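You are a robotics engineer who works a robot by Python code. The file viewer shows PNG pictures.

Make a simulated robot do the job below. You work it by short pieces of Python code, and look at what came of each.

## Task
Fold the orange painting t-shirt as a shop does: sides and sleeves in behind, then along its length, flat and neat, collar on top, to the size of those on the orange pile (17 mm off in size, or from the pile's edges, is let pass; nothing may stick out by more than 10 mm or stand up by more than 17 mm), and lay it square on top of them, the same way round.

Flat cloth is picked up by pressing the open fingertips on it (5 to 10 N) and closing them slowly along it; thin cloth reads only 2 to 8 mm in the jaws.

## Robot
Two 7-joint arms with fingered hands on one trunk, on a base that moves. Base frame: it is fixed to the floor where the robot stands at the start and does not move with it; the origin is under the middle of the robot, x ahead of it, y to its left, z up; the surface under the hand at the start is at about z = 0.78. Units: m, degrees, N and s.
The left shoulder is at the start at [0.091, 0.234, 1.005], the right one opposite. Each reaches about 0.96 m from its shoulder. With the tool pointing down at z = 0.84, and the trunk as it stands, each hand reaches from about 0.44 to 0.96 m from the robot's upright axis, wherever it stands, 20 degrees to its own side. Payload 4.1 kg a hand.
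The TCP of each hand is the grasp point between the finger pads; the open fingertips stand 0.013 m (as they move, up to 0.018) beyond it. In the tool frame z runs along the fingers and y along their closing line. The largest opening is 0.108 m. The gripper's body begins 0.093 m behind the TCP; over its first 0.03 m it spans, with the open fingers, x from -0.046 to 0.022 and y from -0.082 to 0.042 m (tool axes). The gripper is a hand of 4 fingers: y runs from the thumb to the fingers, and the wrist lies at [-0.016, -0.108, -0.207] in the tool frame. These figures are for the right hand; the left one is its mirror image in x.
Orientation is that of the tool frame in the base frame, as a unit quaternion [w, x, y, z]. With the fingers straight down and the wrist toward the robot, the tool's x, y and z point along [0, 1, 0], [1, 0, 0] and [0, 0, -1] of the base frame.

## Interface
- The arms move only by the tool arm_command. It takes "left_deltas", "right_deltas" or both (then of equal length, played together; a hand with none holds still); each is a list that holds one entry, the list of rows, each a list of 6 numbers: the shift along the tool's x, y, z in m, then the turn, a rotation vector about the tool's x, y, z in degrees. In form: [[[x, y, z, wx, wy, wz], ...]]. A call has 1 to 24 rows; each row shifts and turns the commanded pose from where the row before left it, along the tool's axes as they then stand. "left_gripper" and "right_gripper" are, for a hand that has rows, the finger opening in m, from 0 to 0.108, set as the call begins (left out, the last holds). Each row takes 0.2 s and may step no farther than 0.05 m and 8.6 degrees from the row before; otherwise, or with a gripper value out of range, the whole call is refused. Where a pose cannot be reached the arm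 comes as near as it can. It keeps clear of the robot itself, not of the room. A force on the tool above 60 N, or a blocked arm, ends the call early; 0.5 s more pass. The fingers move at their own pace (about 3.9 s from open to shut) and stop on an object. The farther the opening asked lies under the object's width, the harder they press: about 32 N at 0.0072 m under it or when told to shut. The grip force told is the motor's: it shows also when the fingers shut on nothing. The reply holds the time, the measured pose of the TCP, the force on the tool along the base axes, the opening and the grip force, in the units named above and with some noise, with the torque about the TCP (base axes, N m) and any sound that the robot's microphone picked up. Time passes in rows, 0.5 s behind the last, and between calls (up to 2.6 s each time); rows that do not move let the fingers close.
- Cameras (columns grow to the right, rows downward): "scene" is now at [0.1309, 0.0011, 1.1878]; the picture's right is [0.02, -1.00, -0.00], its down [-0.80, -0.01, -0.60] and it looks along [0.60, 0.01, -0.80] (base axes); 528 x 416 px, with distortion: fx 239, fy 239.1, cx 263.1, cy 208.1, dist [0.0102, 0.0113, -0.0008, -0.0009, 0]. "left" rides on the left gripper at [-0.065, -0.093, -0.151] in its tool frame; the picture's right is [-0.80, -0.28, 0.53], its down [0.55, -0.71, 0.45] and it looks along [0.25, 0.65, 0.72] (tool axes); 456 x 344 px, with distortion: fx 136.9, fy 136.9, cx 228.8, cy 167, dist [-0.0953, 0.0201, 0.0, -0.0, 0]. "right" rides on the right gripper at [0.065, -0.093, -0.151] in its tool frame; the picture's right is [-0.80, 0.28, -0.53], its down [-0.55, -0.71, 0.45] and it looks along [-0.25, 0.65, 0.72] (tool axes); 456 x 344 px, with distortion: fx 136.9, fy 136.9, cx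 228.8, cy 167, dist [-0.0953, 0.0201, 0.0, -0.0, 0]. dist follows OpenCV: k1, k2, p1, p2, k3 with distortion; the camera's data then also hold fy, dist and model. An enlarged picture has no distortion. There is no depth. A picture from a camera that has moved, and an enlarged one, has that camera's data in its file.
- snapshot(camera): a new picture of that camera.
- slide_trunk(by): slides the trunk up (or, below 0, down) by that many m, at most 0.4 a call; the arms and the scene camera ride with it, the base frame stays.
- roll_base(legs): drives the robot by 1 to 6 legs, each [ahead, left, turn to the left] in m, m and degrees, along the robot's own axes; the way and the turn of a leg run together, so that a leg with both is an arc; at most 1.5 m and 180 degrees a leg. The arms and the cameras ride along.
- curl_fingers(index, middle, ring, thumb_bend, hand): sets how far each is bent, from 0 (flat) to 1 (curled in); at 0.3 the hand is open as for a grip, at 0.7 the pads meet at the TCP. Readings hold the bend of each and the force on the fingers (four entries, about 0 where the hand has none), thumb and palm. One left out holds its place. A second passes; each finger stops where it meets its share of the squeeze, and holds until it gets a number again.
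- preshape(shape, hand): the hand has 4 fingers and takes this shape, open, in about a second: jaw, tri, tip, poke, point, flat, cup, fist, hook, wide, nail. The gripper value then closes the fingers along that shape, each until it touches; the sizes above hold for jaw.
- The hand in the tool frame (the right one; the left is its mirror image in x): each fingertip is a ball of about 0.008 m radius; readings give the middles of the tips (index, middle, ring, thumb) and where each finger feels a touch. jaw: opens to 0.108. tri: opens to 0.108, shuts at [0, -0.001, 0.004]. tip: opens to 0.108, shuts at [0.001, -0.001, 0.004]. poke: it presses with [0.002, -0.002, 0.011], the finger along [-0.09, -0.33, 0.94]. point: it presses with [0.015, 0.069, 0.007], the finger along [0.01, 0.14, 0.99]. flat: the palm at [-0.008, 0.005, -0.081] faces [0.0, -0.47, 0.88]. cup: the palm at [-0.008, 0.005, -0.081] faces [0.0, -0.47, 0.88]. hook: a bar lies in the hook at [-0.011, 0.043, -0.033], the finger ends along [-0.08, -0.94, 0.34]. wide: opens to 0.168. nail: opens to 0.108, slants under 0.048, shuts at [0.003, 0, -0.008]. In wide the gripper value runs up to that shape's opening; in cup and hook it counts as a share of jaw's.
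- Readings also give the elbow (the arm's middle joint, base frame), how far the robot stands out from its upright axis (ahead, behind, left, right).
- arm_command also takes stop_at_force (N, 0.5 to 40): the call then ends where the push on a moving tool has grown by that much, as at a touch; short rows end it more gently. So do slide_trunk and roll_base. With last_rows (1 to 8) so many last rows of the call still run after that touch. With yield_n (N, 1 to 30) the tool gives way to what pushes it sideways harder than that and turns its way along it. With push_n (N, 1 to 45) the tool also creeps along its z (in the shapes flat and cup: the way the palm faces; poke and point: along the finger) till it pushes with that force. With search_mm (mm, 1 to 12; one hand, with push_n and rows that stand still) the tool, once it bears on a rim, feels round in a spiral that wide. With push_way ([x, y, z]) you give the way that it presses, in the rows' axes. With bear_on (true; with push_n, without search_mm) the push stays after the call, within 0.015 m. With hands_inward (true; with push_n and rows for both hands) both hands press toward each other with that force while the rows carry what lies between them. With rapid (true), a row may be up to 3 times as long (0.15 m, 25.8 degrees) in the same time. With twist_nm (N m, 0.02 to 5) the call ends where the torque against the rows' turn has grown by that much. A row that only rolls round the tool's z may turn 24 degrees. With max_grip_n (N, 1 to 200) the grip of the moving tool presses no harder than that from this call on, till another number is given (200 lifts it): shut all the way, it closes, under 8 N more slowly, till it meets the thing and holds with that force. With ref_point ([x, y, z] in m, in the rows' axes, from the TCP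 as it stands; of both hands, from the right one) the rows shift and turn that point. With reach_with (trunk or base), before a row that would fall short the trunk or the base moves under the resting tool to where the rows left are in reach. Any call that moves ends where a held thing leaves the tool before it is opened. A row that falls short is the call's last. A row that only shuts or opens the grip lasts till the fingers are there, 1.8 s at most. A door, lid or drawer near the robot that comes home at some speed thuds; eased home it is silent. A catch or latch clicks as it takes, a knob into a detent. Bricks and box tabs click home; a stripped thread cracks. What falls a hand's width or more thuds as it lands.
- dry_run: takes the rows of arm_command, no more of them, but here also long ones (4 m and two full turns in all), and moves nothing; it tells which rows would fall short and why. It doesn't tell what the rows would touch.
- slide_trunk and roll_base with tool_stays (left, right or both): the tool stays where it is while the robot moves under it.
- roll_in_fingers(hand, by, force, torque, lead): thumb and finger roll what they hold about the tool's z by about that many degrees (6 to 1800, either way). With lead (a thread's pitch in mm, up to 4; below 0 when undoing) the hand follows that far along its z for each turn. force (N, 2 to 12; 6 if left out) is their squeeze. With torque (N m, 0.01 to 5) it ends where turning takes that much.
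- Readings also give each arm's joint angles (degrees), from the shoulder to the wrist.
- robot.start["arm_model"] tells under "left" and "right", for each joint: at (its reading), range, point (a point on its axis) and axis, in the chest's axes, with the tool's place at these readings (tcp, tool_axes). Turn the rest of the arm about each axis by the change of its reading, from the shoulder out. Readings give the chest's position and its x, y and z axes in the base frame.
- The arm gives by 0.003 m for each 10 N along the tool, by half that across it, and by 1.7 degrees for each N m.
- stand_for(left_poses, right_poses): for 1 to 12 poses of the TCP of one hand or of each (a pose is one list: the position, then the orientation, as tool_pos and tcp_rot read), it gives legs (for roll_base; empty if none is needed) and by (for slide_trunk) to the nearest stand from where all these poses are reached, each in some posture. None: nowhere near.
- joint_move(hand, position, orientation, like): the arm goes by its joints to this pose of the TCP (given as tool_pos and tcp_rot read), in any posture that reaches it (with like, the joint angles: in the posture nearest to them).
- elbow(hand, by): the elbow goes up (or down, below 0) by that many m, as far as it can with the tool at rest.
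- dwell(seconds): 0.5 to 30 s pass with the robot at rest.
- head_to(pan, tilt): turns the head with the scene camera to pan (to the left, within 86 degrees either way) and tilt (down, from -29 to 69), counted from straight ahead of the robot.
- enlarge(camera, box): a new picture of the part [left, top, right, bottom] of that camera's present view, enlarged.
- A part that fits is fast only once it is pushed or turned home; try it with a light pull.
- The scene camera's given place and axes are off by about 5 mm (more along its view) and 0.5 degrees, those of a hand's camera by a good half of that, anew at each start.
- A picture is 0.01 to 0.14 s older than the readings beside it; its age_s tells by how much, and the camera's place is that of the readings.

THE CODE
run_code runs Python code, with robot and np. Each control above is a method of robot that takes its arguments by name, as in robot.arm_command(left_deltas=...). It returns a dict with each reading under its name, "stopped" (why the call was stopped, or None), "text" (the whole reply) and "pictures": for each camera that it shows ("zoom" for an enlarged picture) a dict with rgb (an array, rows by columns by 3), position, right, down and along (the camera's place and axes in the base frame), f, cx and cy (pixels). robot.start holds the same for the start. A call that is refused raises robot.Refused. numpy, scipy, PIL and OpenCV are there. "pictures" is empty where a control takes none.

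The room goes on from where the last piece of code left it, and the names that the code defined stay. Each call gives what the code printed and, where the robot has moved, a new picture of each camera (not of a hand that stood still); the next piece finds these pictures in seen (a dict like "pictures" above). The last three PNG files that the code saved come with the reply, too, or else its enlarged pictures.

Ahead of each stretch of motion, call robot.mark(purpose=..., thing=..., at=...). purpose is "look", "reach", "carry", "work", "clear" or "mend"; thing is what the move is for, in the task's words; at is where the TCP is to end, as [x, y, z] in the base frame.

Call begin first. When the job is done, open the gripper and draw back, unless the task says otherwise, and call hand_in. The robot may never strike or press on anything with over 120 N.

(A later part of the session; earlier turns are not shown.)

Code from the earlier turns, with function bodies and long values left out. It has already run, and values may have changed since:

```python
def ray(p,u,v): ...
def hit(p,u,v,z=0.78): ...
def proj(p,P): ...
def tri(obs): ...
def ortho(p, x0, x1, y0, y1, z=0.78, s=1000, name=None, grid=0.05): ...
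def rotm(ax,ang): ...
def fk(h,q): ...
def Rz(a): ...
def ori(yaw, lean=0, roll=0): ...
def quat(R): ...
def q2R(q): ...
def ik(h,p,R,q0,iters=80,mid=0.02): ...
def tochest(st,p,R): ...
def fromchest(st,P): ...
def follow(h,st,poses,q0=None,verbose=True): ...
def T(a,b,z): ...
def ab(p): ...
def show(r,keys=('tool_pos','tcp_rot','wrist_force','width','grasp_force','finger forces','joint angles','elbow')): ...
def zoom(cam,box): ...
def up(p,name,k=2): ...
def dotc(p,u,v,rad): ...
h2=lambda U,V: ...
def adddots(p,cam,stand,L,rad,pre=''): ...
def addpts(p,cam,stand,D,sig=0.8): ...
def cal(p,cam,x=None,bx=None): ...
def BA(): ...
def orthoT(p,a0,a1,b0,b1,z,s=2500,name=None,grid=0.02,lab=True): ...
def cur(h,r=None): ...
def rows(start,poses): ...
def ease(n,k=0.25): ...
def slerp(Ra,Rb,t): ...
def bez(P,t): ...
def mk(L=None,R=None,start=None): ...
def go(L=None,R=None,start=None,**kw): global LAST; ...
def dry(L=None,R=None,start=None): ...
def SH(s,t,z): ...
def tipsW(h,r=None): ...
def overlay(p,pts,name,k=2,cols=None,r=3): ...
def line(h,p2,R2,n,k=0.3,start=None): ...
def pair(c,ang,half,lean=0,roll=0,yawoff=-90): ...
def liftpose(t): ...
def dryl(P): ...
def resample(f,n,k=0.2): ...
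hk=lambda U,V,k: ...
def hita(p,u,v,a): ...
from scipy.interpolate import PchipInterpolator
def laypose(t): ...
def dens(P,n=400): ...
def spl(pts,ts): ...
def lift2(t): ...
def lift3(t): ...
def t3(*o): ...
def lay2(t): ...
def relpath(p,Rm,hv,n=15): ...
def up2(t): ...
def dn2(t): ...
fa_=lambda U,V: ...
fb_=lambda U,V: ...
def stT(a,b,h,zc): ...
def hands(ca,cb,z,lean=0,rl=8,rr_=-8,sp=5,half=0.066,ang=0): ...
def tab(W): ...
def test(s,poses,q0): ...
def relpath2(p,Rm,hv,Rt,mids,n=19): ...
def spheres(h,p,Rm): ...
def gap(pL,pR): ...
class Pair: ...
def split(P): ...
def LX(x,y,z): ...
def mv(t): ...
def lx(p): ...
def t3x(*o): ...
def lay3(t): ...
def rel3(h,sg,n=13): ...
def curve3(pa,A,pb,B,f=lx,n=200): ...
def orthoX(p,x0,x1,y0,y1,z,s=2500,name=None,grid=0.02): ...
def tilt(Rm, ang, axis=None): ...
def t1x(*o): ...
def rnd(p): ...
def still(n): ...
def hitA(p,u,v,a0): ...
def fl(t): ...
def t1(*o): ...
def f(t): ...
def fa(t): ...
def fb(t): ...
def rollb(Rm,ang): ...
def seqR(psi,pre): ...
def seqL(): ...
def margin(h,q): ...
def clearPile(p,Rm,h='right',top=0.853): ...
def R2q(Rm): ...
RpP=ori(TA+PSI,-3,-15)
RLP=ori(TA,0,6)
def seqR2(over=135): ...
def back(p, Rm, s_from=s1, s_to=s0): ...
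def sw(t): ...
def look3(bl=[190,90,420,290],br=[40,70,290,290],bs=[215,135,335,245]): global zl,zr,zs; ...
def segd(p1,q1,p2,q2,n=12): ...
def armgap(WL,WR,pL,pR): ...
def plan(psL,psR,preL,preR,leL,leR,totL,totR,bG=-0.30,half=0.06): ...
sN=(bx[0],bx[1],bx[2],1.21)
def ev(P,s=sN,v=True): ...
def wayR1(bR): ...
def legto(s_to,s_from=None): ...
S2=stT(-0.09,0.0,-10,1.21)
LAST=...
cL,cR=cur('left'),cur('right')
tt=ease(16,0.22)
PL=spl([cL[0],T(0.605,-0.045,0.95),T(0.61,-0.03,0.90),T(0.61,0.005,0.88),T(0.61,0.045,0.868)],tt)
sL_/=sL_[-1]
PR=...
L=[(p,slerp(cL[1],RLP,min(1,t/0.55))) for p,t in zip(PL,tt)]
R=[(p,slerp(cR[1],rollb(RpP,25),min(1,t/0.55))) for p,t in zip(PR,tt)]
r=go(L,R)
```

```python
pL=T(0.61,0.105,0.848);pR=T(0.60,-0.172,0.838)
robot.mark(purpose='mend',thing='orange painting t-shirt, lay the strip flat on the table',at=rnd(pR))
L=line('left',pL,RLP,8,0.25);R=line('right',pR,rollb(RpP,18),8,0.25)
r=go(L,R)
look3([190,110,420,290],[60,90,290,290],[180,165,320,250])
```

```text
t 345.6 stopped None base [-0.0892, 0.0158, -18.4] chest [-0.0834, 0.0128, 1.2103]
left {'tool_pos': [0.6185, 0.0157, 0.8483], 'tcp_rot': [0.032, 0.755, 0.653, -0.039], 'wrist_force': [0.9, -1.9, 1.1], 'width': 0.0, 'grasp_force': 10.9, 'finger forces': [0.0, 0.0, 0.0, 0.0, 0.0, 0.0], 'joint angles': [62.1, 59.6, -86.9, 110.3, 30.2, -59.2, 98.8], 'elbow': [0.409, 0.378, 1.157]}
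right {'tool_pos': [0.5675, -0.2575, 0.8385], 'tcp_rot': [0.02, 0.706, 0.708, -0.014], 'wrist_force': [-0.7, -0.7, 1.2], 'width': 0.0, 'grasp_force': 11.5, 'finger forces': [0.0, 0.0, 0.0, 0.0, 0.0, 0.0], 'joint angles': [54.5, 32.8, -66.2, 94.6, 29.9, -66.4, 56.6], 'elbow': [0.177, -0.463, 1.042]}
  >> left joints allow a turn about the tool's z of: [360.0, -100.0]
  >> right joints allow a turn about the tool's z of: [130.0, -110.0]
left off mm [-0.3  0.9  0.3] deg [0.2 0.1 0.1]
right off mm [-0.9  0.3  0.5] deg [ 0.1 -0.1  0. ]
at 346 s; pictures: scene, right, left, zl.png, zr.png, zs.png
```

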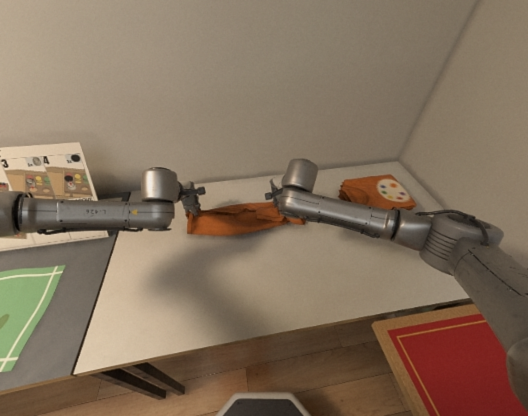

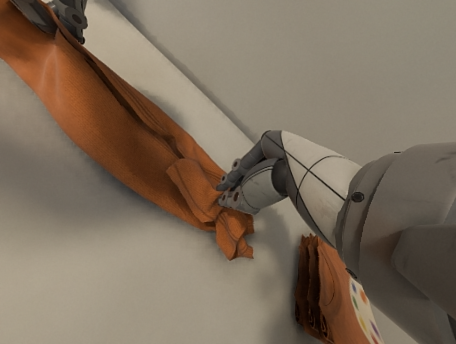

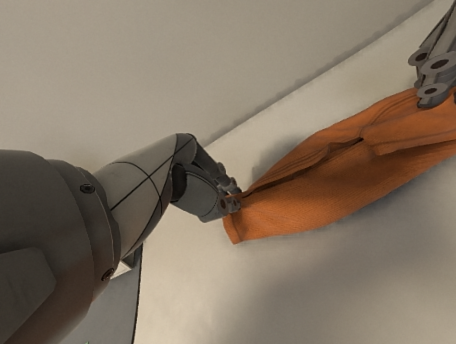

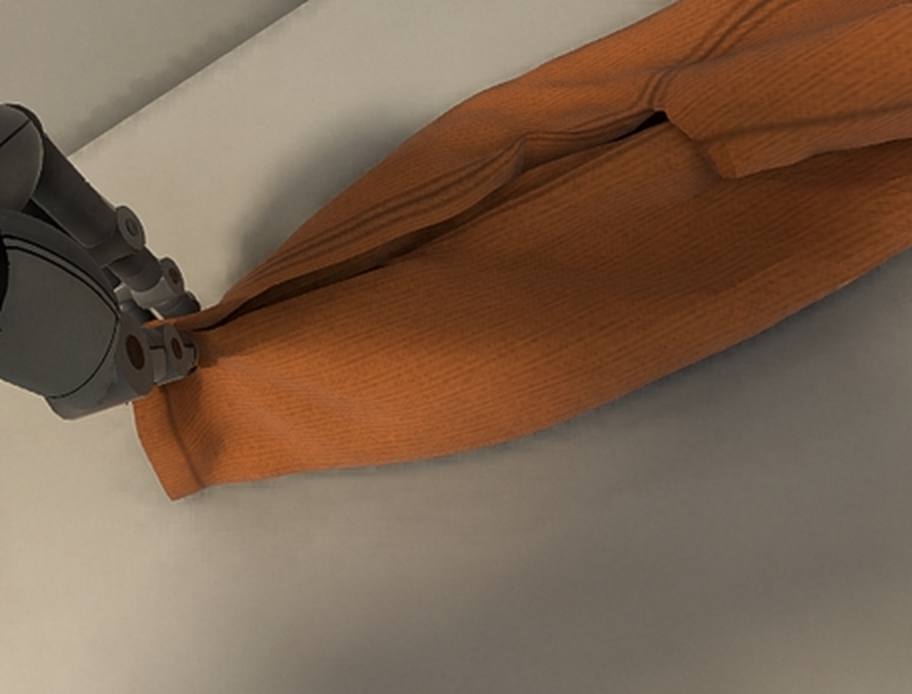

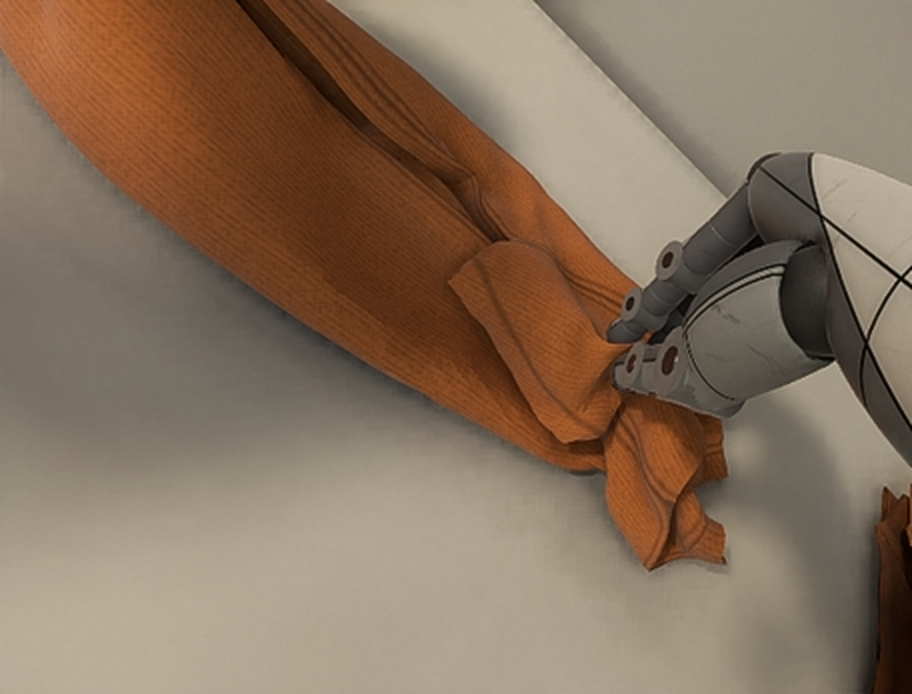

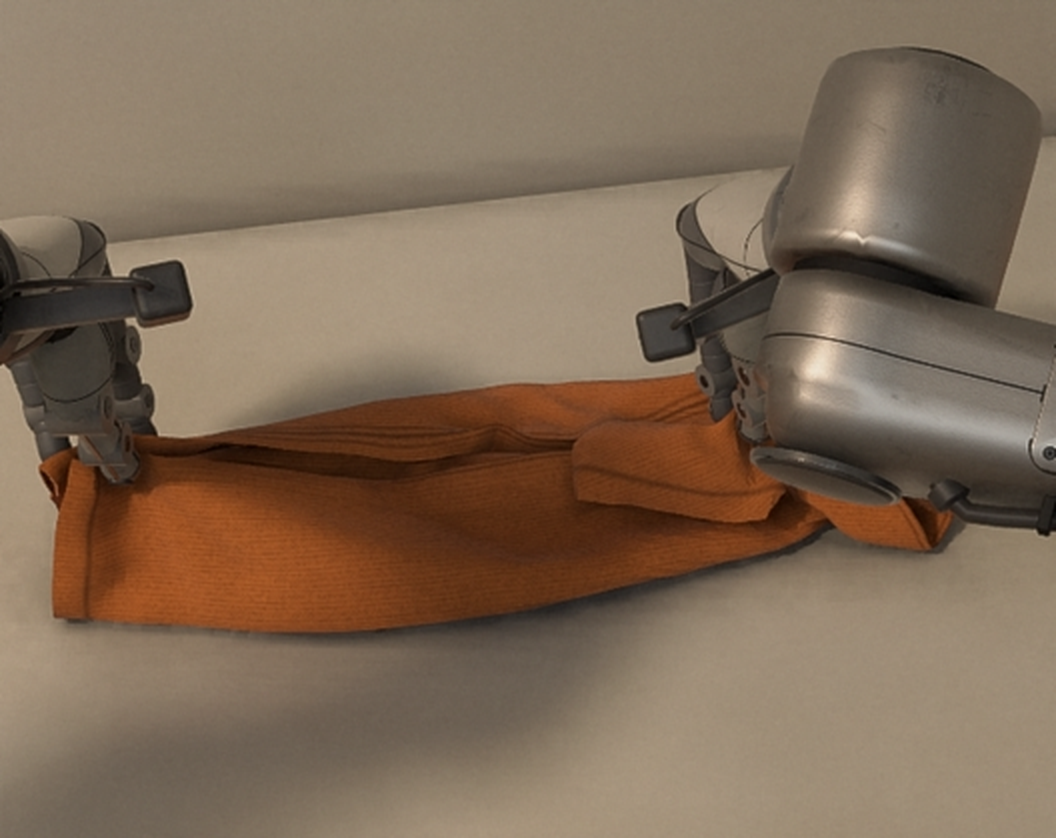

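```python
pL=T(0.61,0.148,0.836);pR=T(0.60,-0.138,0.813)
robot.mark(purpose='mend',thing='orange painting t-shirt, lay the strip flat on the table',at=rnd(pR))
L=line('left',pL,RLP,7,0.25);R=line('right',pR,rollb(RpP,5),7,0.25)
r=go(L,R)
look3([170,110,420,290],[60,90,290,290],[170,165,310,250])
```

```text
t 348.2 stopped None base [-0.0892, 0.0158, -18.4] chest [-0.0835, 0.0131, 1.2103]
left {'tool_pos': [0.6252, 0.057, 0.8366], 'tcp_rot': [0.036, 0.755, 0.653, -0.038], 'wrist_force': [1.8, -0.1, 1.1], 'width': 0.0, 'grasp_force': 11.2, 'finger forces': [0.0, 0.0, 0.1, 0.0, 0.0, 0.0], 'joint angles': [58.7, 63.7, -86.2, 110.0, 28.0, -54.8, 97.4], 'elbow': [0.393, 0.407, 1.156]}
right {'tool_pos': [0.5735, -0.2247, 0.8126], 'tcp_rot': [-0.046, 0.706, 0.703, 0.075], 'wrist_force': [-0.4, 0.1, 0.3], 'width': 0.0, 'grasp_force': 11.2, 'finger forces': [0.1, 0.1, 0.0, 0.1, 0.0, 0.0], 'joint angles': [49.5, 30.5, -62.5, 91.5, 31.2, -55.7, 58.0], 'elbow': [0.161, -0.453, 1.011]}
  >> left joints allow a turn about the tool's z of: [360.0, -110.0]
  >> right joints allow a turn about the tool's z of: [130.0, -40.0]
left off mm [ 0.1 -0.3  0.6] deg [-0.  -0.3  0.1]
right off mm [ 0.1 -0.5 -0.4] deg [-0.2 -0.  -0.3]
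at 349 s; pictures: scene, right, left, zl.png, zr.png, zs.png
```

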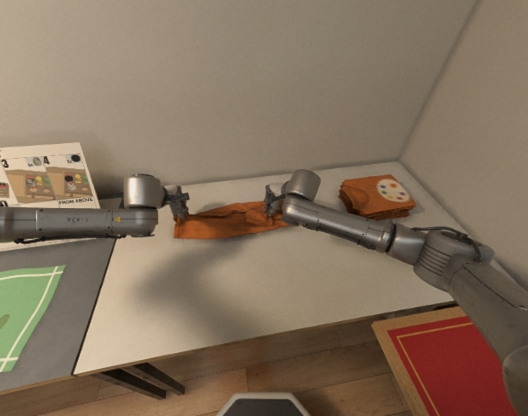

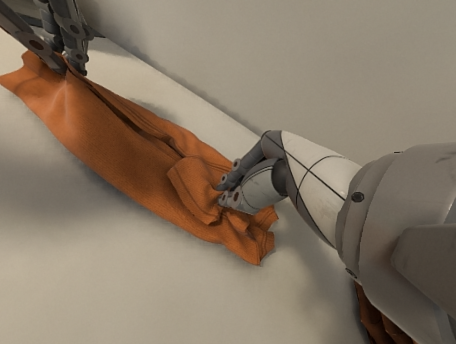

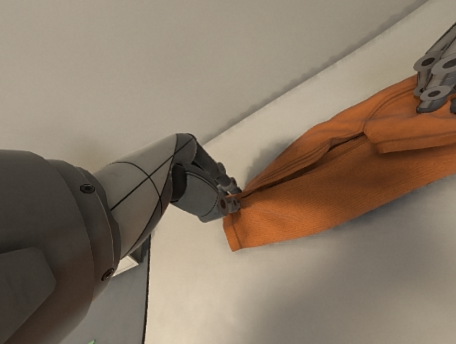

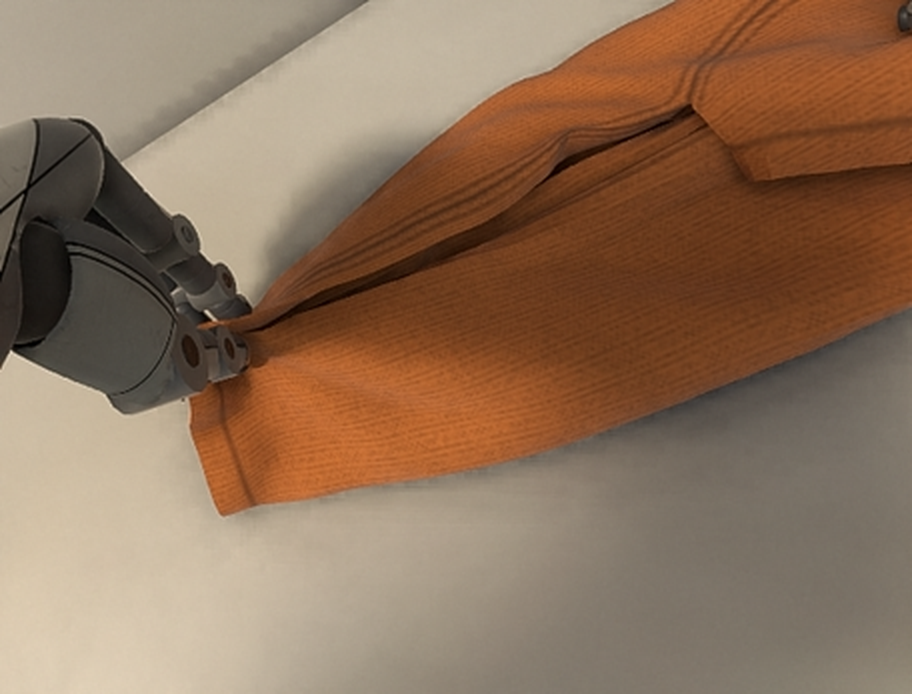

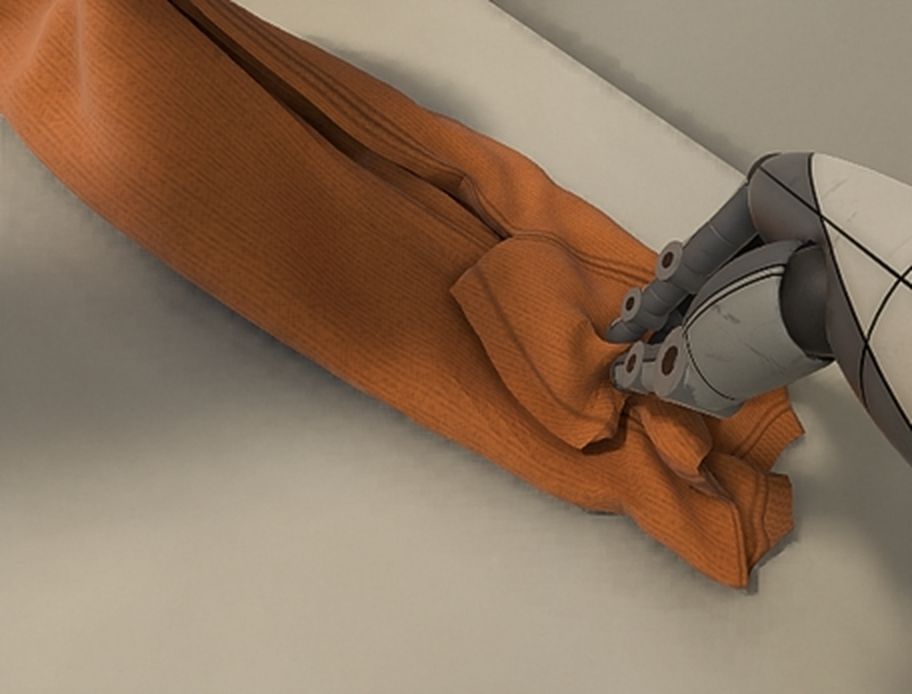

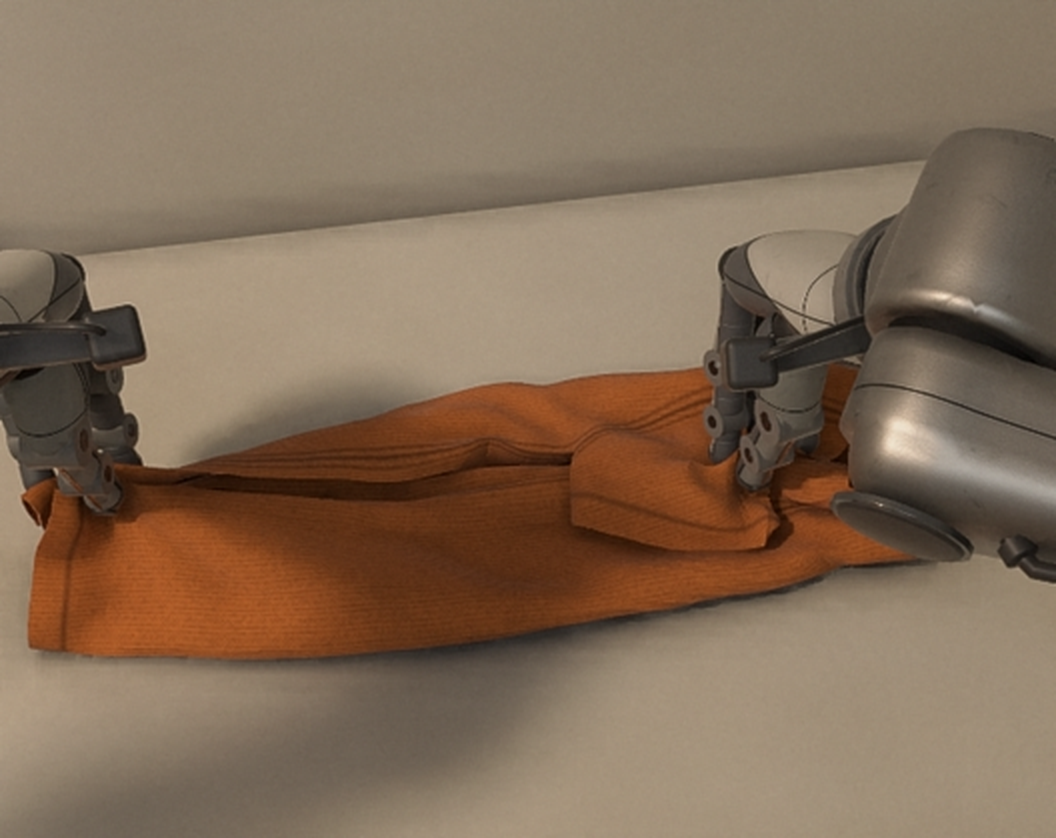

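```python
pL=T(0.588,0.082,0.819);pR=T(0.60,-0.207,0.809)
robot.mark(purpose='mend',thing='orange painting t-shirt, lay the strip flat on the table',at=rnd(pL))
cL=cur('left')
L=[(bez([cL[0],T(0.59,0.115,0.836),pL],t),RLP) for t in ease(8,0.25)];R=line('right',pR,RpP,8,0.25)
r=go(L,R)
look3([170,110,420,290],[10,10,290,290],[185,165,325,250])
```

```text
t 350.6 stopped None base [-0.0892, 0.0158, -18.4] chest [-0.0837, 0.0127, 1.2089]
left {'tool_pos': [0.5935, -0.0048, 0.8188], 'tcp_rot': [0.035, 0.758, 0.65, -0.038], 'wrist_force': [0.2, 0.9, 1.0], 'width': 0.0, 'grasp_force': 11.4, 'finger forces': [0.1, 0.0, 0.0, 0.1, 0.0, 0.1], 'joint angles': [59.6, 56.0, -88.1, 110.6, 24.9, -61.3, 102.6], 'elbow': [0.41, 0.364, 1.131]}
right {'tool_pos': [0.5641, -0.2926, 0.8093], 'tcp_rot': [-0.075, 0.701, 0.701, 0.111], 'wrist_force': [-1.5, 1.0, -0.2], 'width': 0.0, 'grasp_force': 11.5, 'finger forces': [0.0, 0.0, 0.0, 0.0, 0.0, 0.1], 'joint angles': [47.3, 38.5, -60.3, 91.8, 40.4, -46.5, 52.0], 'elbow': [0.128, -0.496, 1.023]}
  >> left joints allow a turn about the tool's z of: [360.0, -100.0]
  >> right joints allow a turn about the tool's z of: [140.0, -30.0]
left off mm [-0.2 -0.  -0.2] deg [ 0.  -0.2 -0.4]
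right off mm [ 0.8 -0.2  0.3] deg [0.1 0.1 0. ]
at 351 s; pictures: scene, right, left, zl.png, zr.png, zs.png
```

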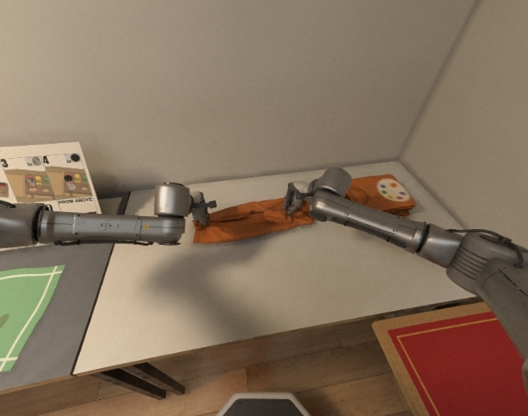

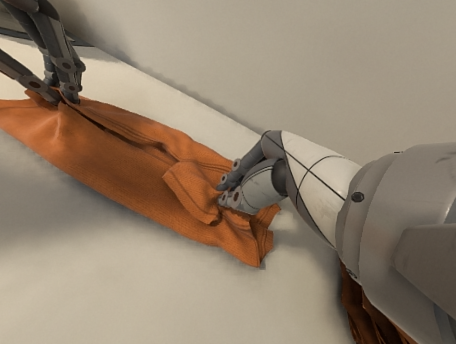

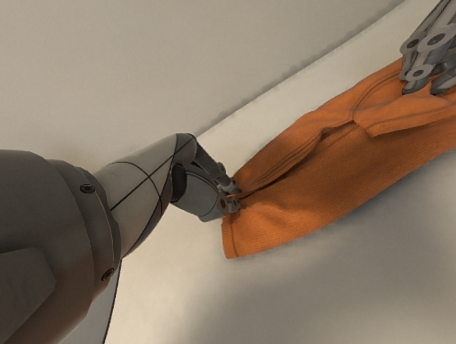

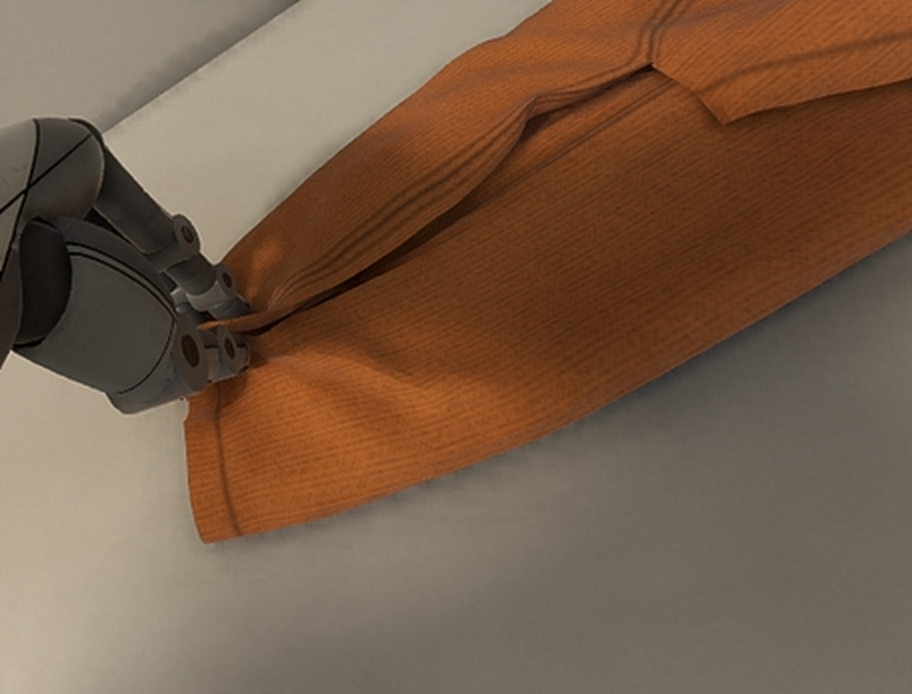

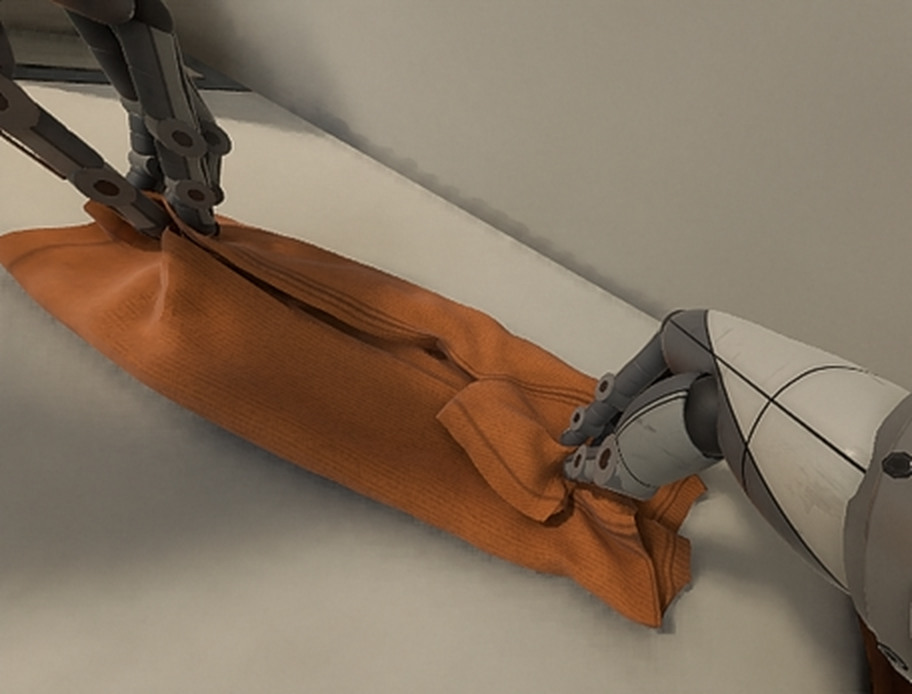

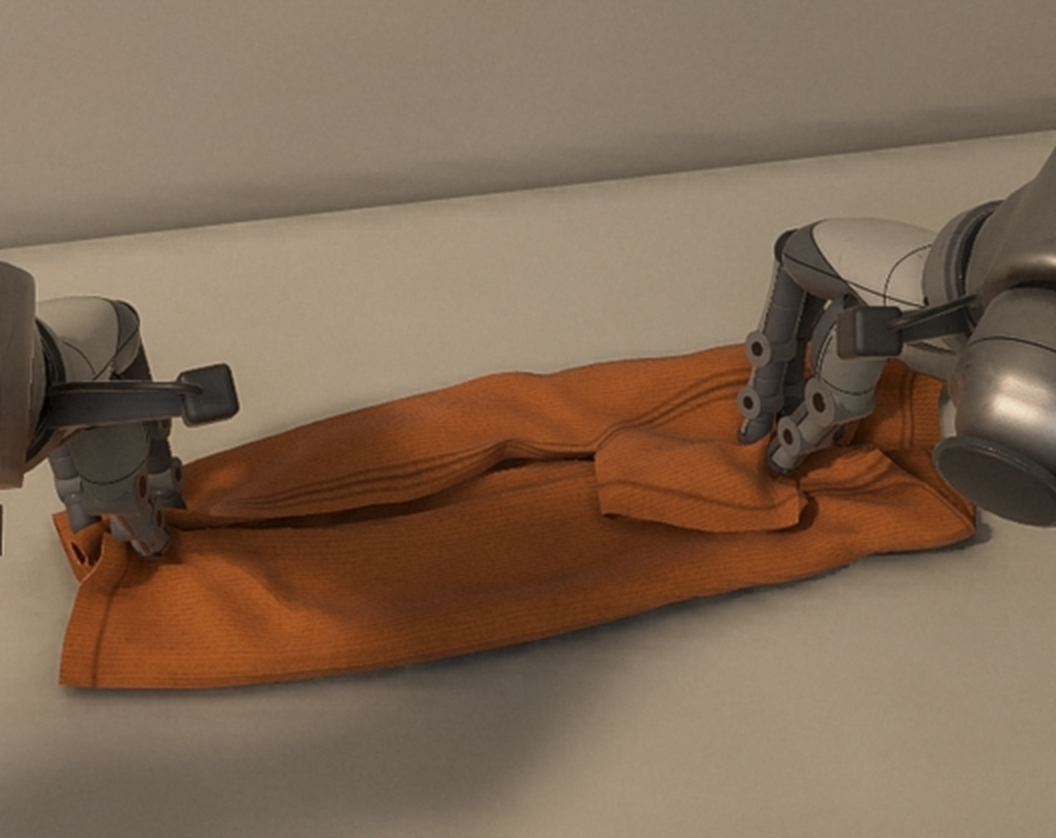

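```python
pL=T(0.608,0.055,0.801);pR=T(0.599,-0.24,0.805)
robot.mark(purpose='mend',thing='orange painting t-shirt, spread the pleats out',at=rnd(pL))
cL=cur('left')
L=[(bez([cL[0],T(0.595,0.06,0.805),pL],t),RLP) for t in ease(6,0.25)];R=line('right',pR,RpP,6,0.25)
r=go(L,R)
r=robot.arm_command(left_deltas=still(5),right_deltas=still(5),push_n=7);LAST=r;show(r)
r=robot.arm_command(left_deltas=still(11),right_deltas=still(11),push_n=7,left_gripper=0.052,right_gripper=0.052);LAST=r;show(r)
print(np.round([ab(x) for x in tipsW('left')],4));print(np.round([ab(x) for x in tipsW('right')],4))
look3([170,110,420,290],[80,90,310,290],[195,165,335,250])
```

```text
t 353.3 stopped None base [-0.0892, 0.0158, -18.4] chest [-0.0839, 0.0123, 1.2089]
left {'tool_pos': [0.6093, -0.0344, 0.8008], 'tcp_rot': [0.034, 0.755, 0.653, -0.04], 'wrist_force': [-2.0, 0.1, 1.8], 'width': 0.0, 'grasp_force': 10.8, 'finger forces': [0.1, 0.0, 0.1, 0.0, 0.0, 0.0], 'joint angles': [59.9, 50.4, -87.7, 103.7, 25.9, -60.6, 101.8], 'elbow': [0.418, 0.332, 1.113]}
right {'tool_pos': [0.5572, -0.3251, 0.8053], 'tcp_rot': [-0.074, 0.701, 0.701, 0.112], 'wrist_force': [-1.0, 0.1, 0.4], 'width': 0.0, 'grasp_force': 10.9, 'finger forces': [0.1, 0.0, 0.0, 0.1, 0.1, 0.0], 'joint angles': [46.5, 41.5, -59.8, 91.5, 43.5, -44.1, 48.8], 'elbow': [0.115, -0.511, 1.029]}
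  >> left joints allow a turn about the tool's z of: [160.0, -110.0]
  >> right joints allow a turn about the tool's z of: [140.0, -20.0]
left off mm [-0.2  0.  -0.2] deg [-0.   0.1  0.1]
right off mm [-0.3 -0.2  0.3] deg [ 0.1 -0.1  0. ]
t 354.8 stopped None base [-0.0892, 0.0158, -18.4] chest [-0.0852, 0.0125, 1.209]
left {'tool_pos': [0.6095, -0.0347, 0.7977], 'tcp_rot': [0.034, 0.755, 0.653, -0.039], 'wrist_force': [-0.7, 0.2, 5.5], 'width': 0.0, 'grasp_force': 10.9, 'finger forces': [0.0, 0.0, 0.1, 0.1, 0.0, 0.1], 'joint angles': [59.6, 50.1, -87.7, 103.0, 25.6, -60.3, 101.7], 'elbow': [0.417, 0.331, 1.11]}
right {'tool_pos': [0.5578, -0.3239, 0.8019], 'tcp_rot': [-0.073, 0.701, 0.701, 0.111], 'wrist_force': [-2.0, -1.2, 5.6], 'width': 0.0, 'grasp_force': 11.1, 'finger forces': [0.0, 0.0, 0.0, 0.0, 0.1, 0.1], 'joint angles': [46.3, 41.0, -59.9, 90.7, 43.1, -43.8, 48.7], 'elbow': [0.116, -0.508, 1.026]}
  >> left joints allow a turn about the tool's z of: [150.0, -110.0]
  >> right joints allow a turn about the tool's z of: [140.0, -20.0]
t 358.0 stopped None base [-0.0892, 0.0158, -18.4] chest [-0.085, 0.0128, 1.209]
left {'tool_pos': [0.6098, -0.0355, 0.7956], 'tcp_rot': [0.036, 0.756, 0.652, -0.037], 'wrist_force': [1.1, 1.3, 5.9], 'width': 0.0371, 'grasp_force': 1.1, 'finger forces': [0.0, 0.0, 0.0, 0.0, 0.0, 0.0], 'joint angles': [59.3, 49.8, -87.6, 102.7, 25.1, -60.3, 101.8], 'elbow': [0.417, 0.33, 1.108]}
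right {'tool_pos': [0.5588, -0.323, 0.7995], 'tcp_rot': [-0.068, 0.699, 0.703, 0.113], 'wrist_force': [1.4, 0.7, 7.7], 'width': 0.0377, 'grasp_force': 0.7, 'finger forces': [0.0, 0.0, 0.0, 0.0, 0.0, 0.0], 'joint angles': [46.0, 40.7, -59.9, 90.5, 42.3, -43.4, 48.6], 'elbow': [0.115, -0.507, 1.024]}
  >> left joints allow a turn about the tool's z of: [150.0, -110.0]
  >> right joints allow a turn about the tool's z of: [140.0, -20.0]
[[0.636  0.0462 0.7919]
 [0.6363 0.0635 0.7909]
 [0.6318 0.0815 0.7932]
 [0.5859 0.0547 0.7924]]
[[ 0.6228 -0.2251  0.7994]
 [ 0.6307 -0.2431  0.7953]
 [ 0.6273 -0.2601  0.7941]
 [ 0.5766 -0.2413  0.794 ]]
at 358 s; pictures: scene, right, left, zl.png, zr.png, zs.png
```

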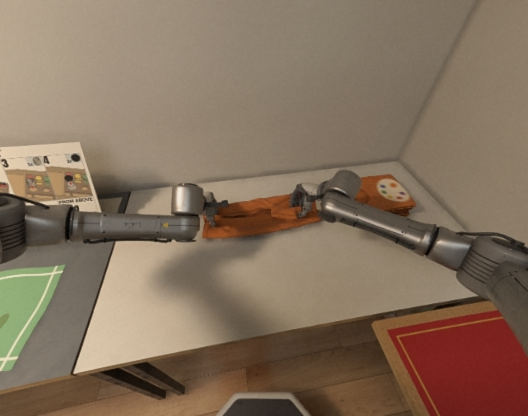

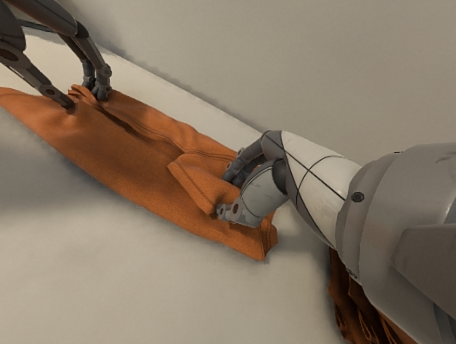

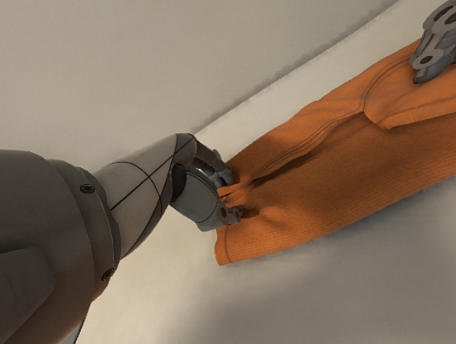

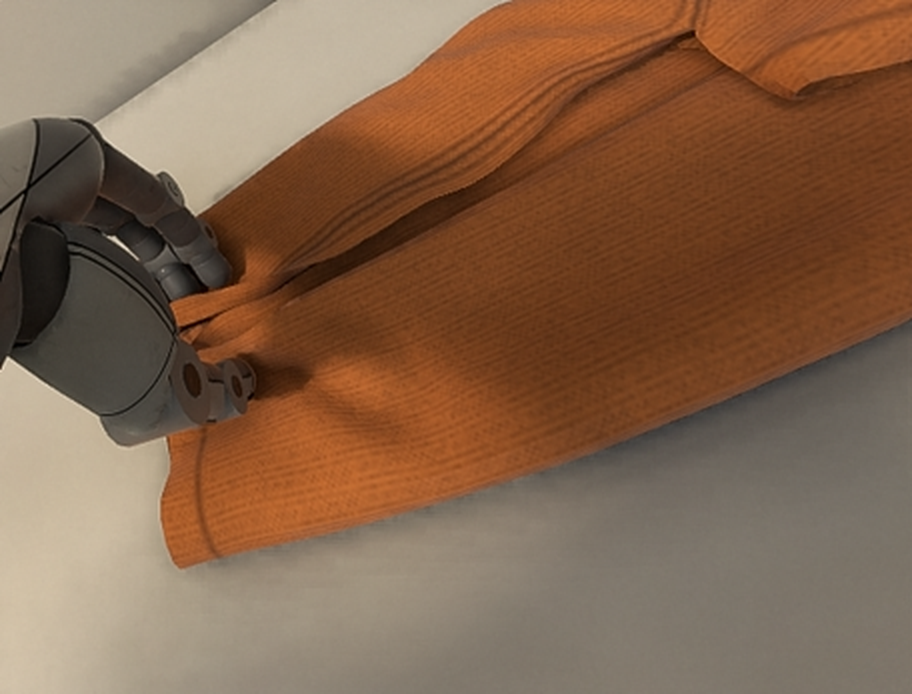

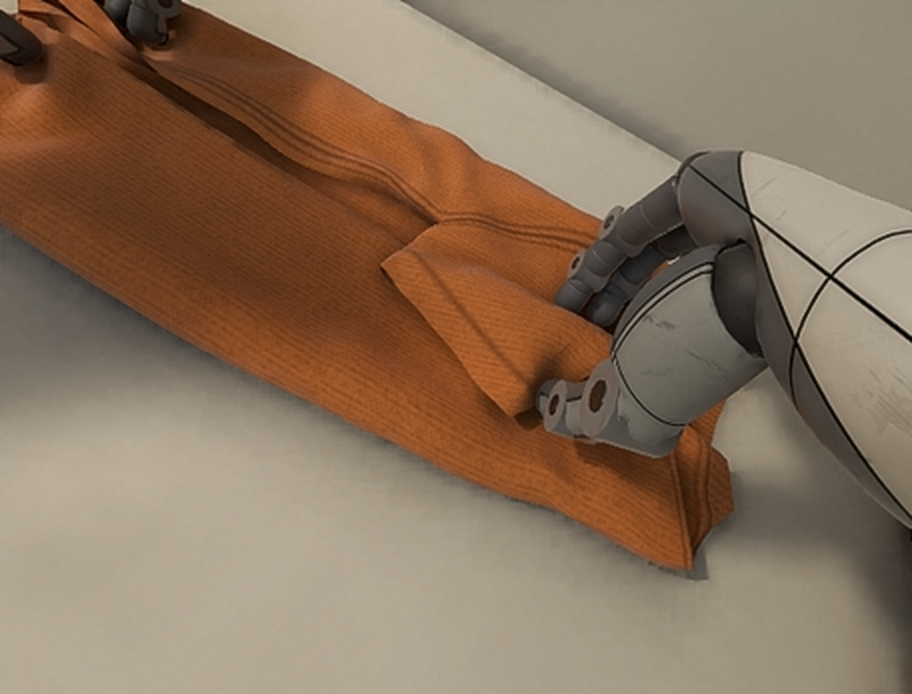

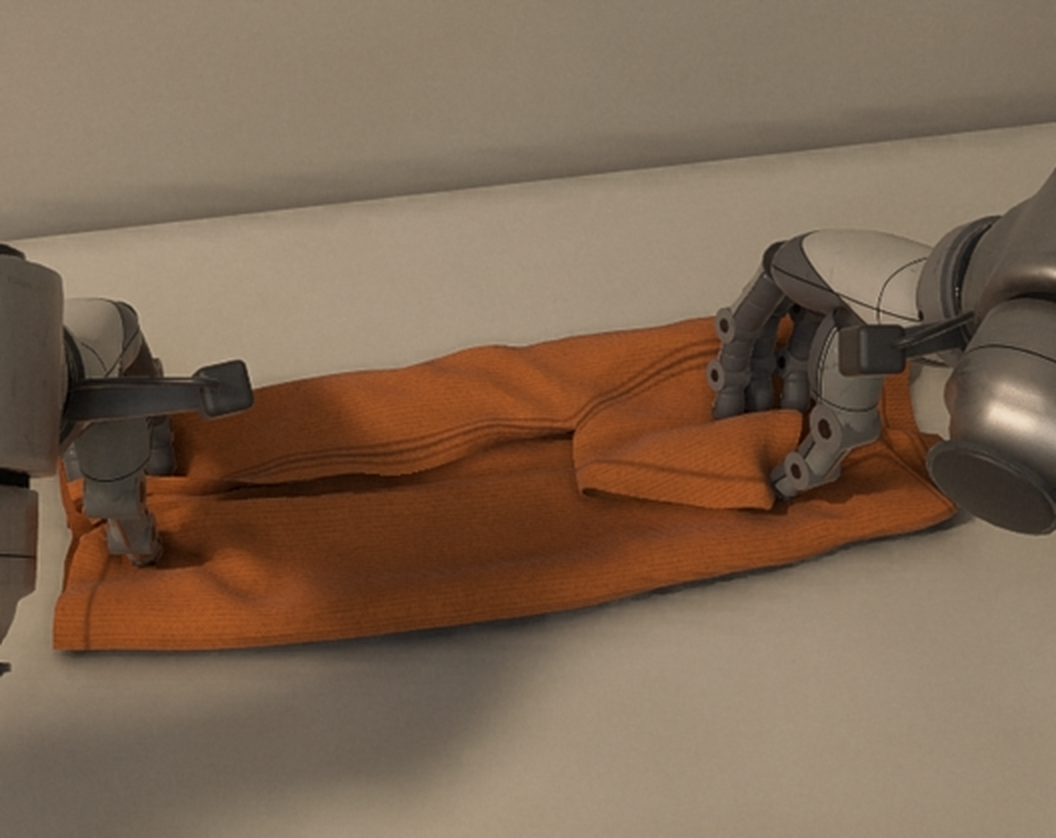

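```python
r=robot.arm_command(left_deltas=still(8),right_deltas=still(8),push_n=7,left_gripper=0.066,right_gripper=0.068);LAST=r;show(r)
print(np.round([ab(x) for x in tipsW('left')],4));print(np.round([ab(x) for x in tipsW('right')],4))
look3([170,110,420,290],[80,90,310,290],[195,165,335,250])
```

```text
t 360.9 stopped None base [-0.0892, 0.0158, -18.4] chest [-0.085, 0.0127, 1.209]
left {'tool_pos': [0.6102, -0.0351, 0.7957], 'tcp_rot': [0.036, 0.756, 0.652, -0.037], 'wrist_force': [0.2, 0.1, 6.8], 'width': 0.0432, 'grasp_force': 0.7, 'finger forces': [0.1, 0.1, 0.1, 0.1, 0.0, 0.0], 'joint angles': [59.3, 49.8, -87.6, 102.7, 25.1, -60.2, 101.7], 'elbow': [0.417, 0.33, 1.108]}
right {'tool_pos': [0.5583, -0.3232, 0.7991], 'tcp_rot': [-0.069, 0.699, 0.703, 0.112], 'wrist_force': [-0.4, 0.0, 7.4], 'width': 0.0476, 'grasp_force': 1.0, 'finger forces': [0.0, 0.0, 0.0, 0.1, 0.1, 0.1], 'joint angles': [46.0, 40.7, -59.9, 90.5, 42.3, -43.4, 48.6], 'elbow': [0.115, -0.507, 1.024]}
  >> left joints allow a turn about the tool's z of: [150.0, -110.0]
  >> right joints allow a turn about the tool's z of: [140.0, -20.0]
[[0.6371 0.046  0.7927]
 [0.6387 0.0625 0.7905]
 [0.633  0.0822 0.793 ]
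 [0.5801 0.0562 0.7926]]
[[ 0.6265 -0.225   0.7987]
 [ 0.632  -0.2425  0.7946]
 [ 0.6315 -0.2602  0.7941]
 [ 0.5706 -0.2441  0.7951]]
at 362 s; pictures: scene, right, left, zl.png, zr.png, zs.png
```

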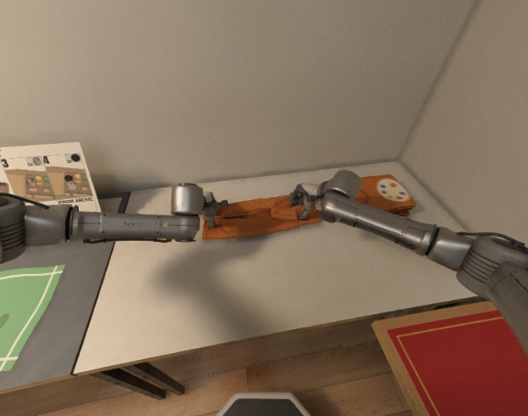

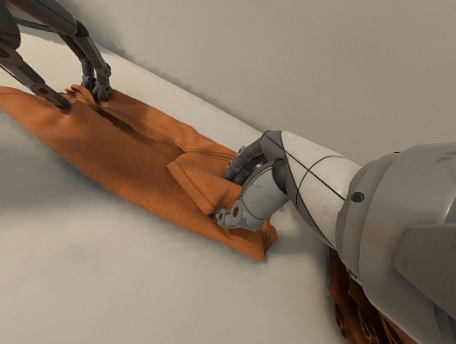

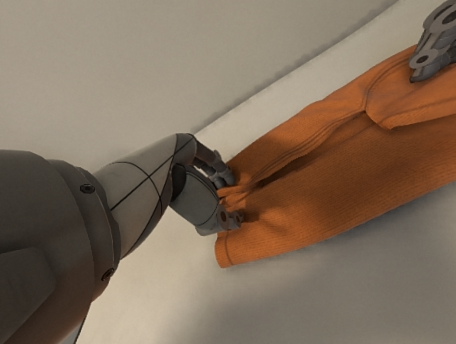

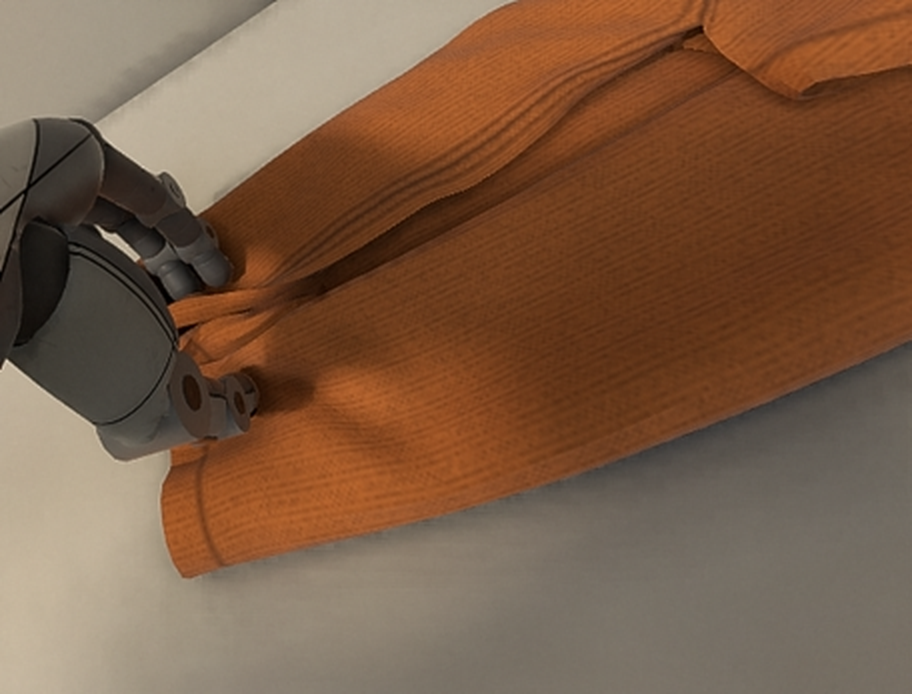

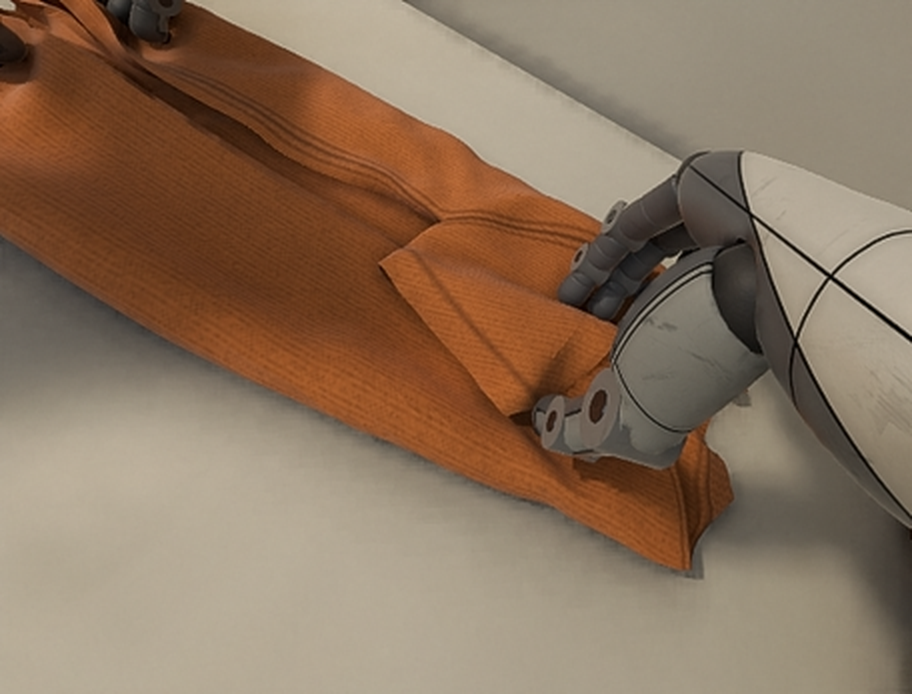

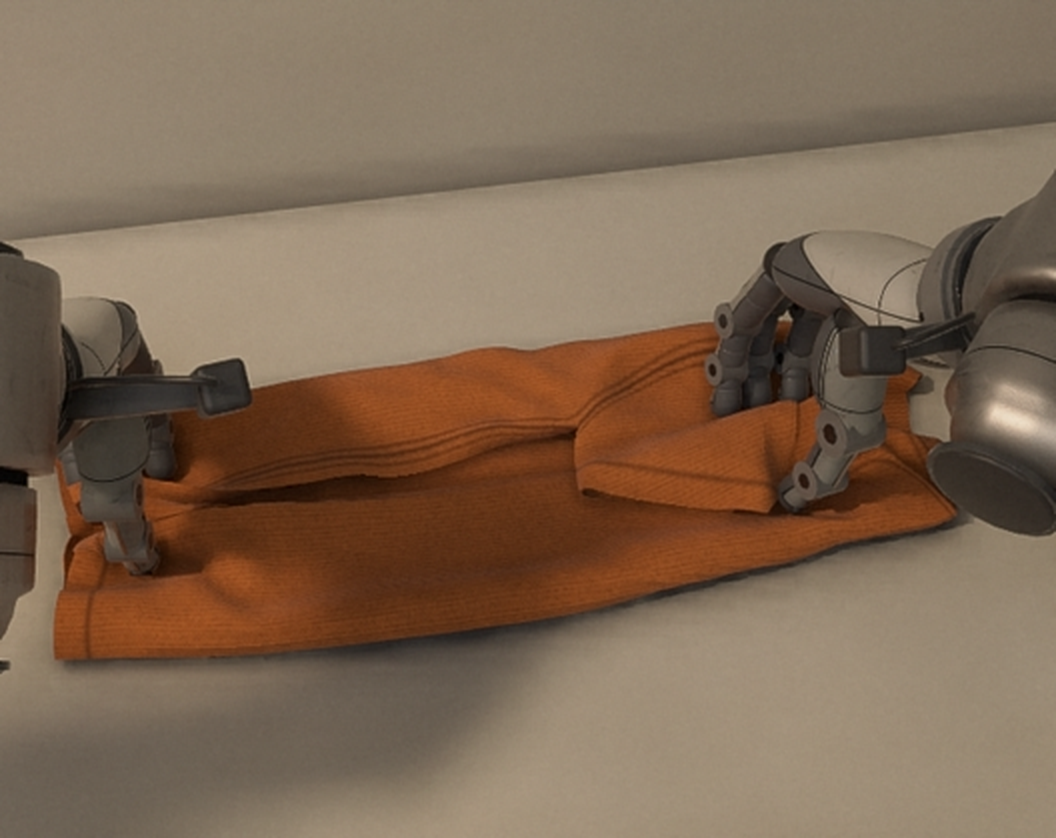

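```python
r=robot.arm_command(left_deltas=still(8),right_deltas=still(8),push_n=3,left_gripper=0.070,right_gripper=0.072);LAST=r;show(r)
print(np.round([ab(x) for x in tipsW('left')],4));print(np.round([ab(x) for x in tipsW('right')],4))
look3([170,110,420,290],[80,90,310,290],[195,165,335,250])
```

```text
t 365.1 stopped None base [-0.0892, 0.0158, -18.4] chest [-0.0842, 0.0124, 1.209]
left {'tool_pos': [0.6098, -0.0347, 0.796], 'tcp_rot': [0.034, 0.755, 0.653, -0.038], 'wrist_force': [-2.0, 0.1, 2.6], 'width': 0.0516, 'grasp_force': 0.5, 'finger forces': [0.0, 0.0, 0.0, 0.0, 0.0, 0.0], 'joint angles': [59.3, 50.0, -87.5, 103.0, 25.3, -60.4, 101.6], 'elbow': [0.417, 0.331, 1.109]}
right {'tool_pos': [0.5578, -0.3236, 0.8001], 'tcp_rot': [-0.071, 0.7, 0.702, 0.111], 'wrist_force': [-1.3, 0.3, 3.3], 'width': 0.0481, 'grasp_force': 1.0, 'finger forces': [0.0, 0.0, 0.0, 0.0, 0.0, 0.1], 'joint angles': [46.1, 40.9, -59.8, 90.8, 42.7, -43.7, 48.6], 'elbow': [0.115, -0.508, 1.025]}
  >> left joints allow a turn about the tool's z of: [150.0, -110.0]
  >> right joints allow a turn about the tool's z of: [140.0, -20.0]
[[0.6413 0.0468 0.793 ]
 [0.6424 0.0639 0.7911]
 [0.6372 0.0818 0.7931]
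 [0.5754 0.0571 0.7936]]
[[ 0.6281 -0.2264  0.7998]
 [ 0.6338 -0.2426  0.7955]
 [ 0.6322 -0.2603  0.795 ]
 [ 0.5697 -0.2451  0.7951]]
at 365 s; pictures: scene, left, zl.png, zr.png, zs.png
```

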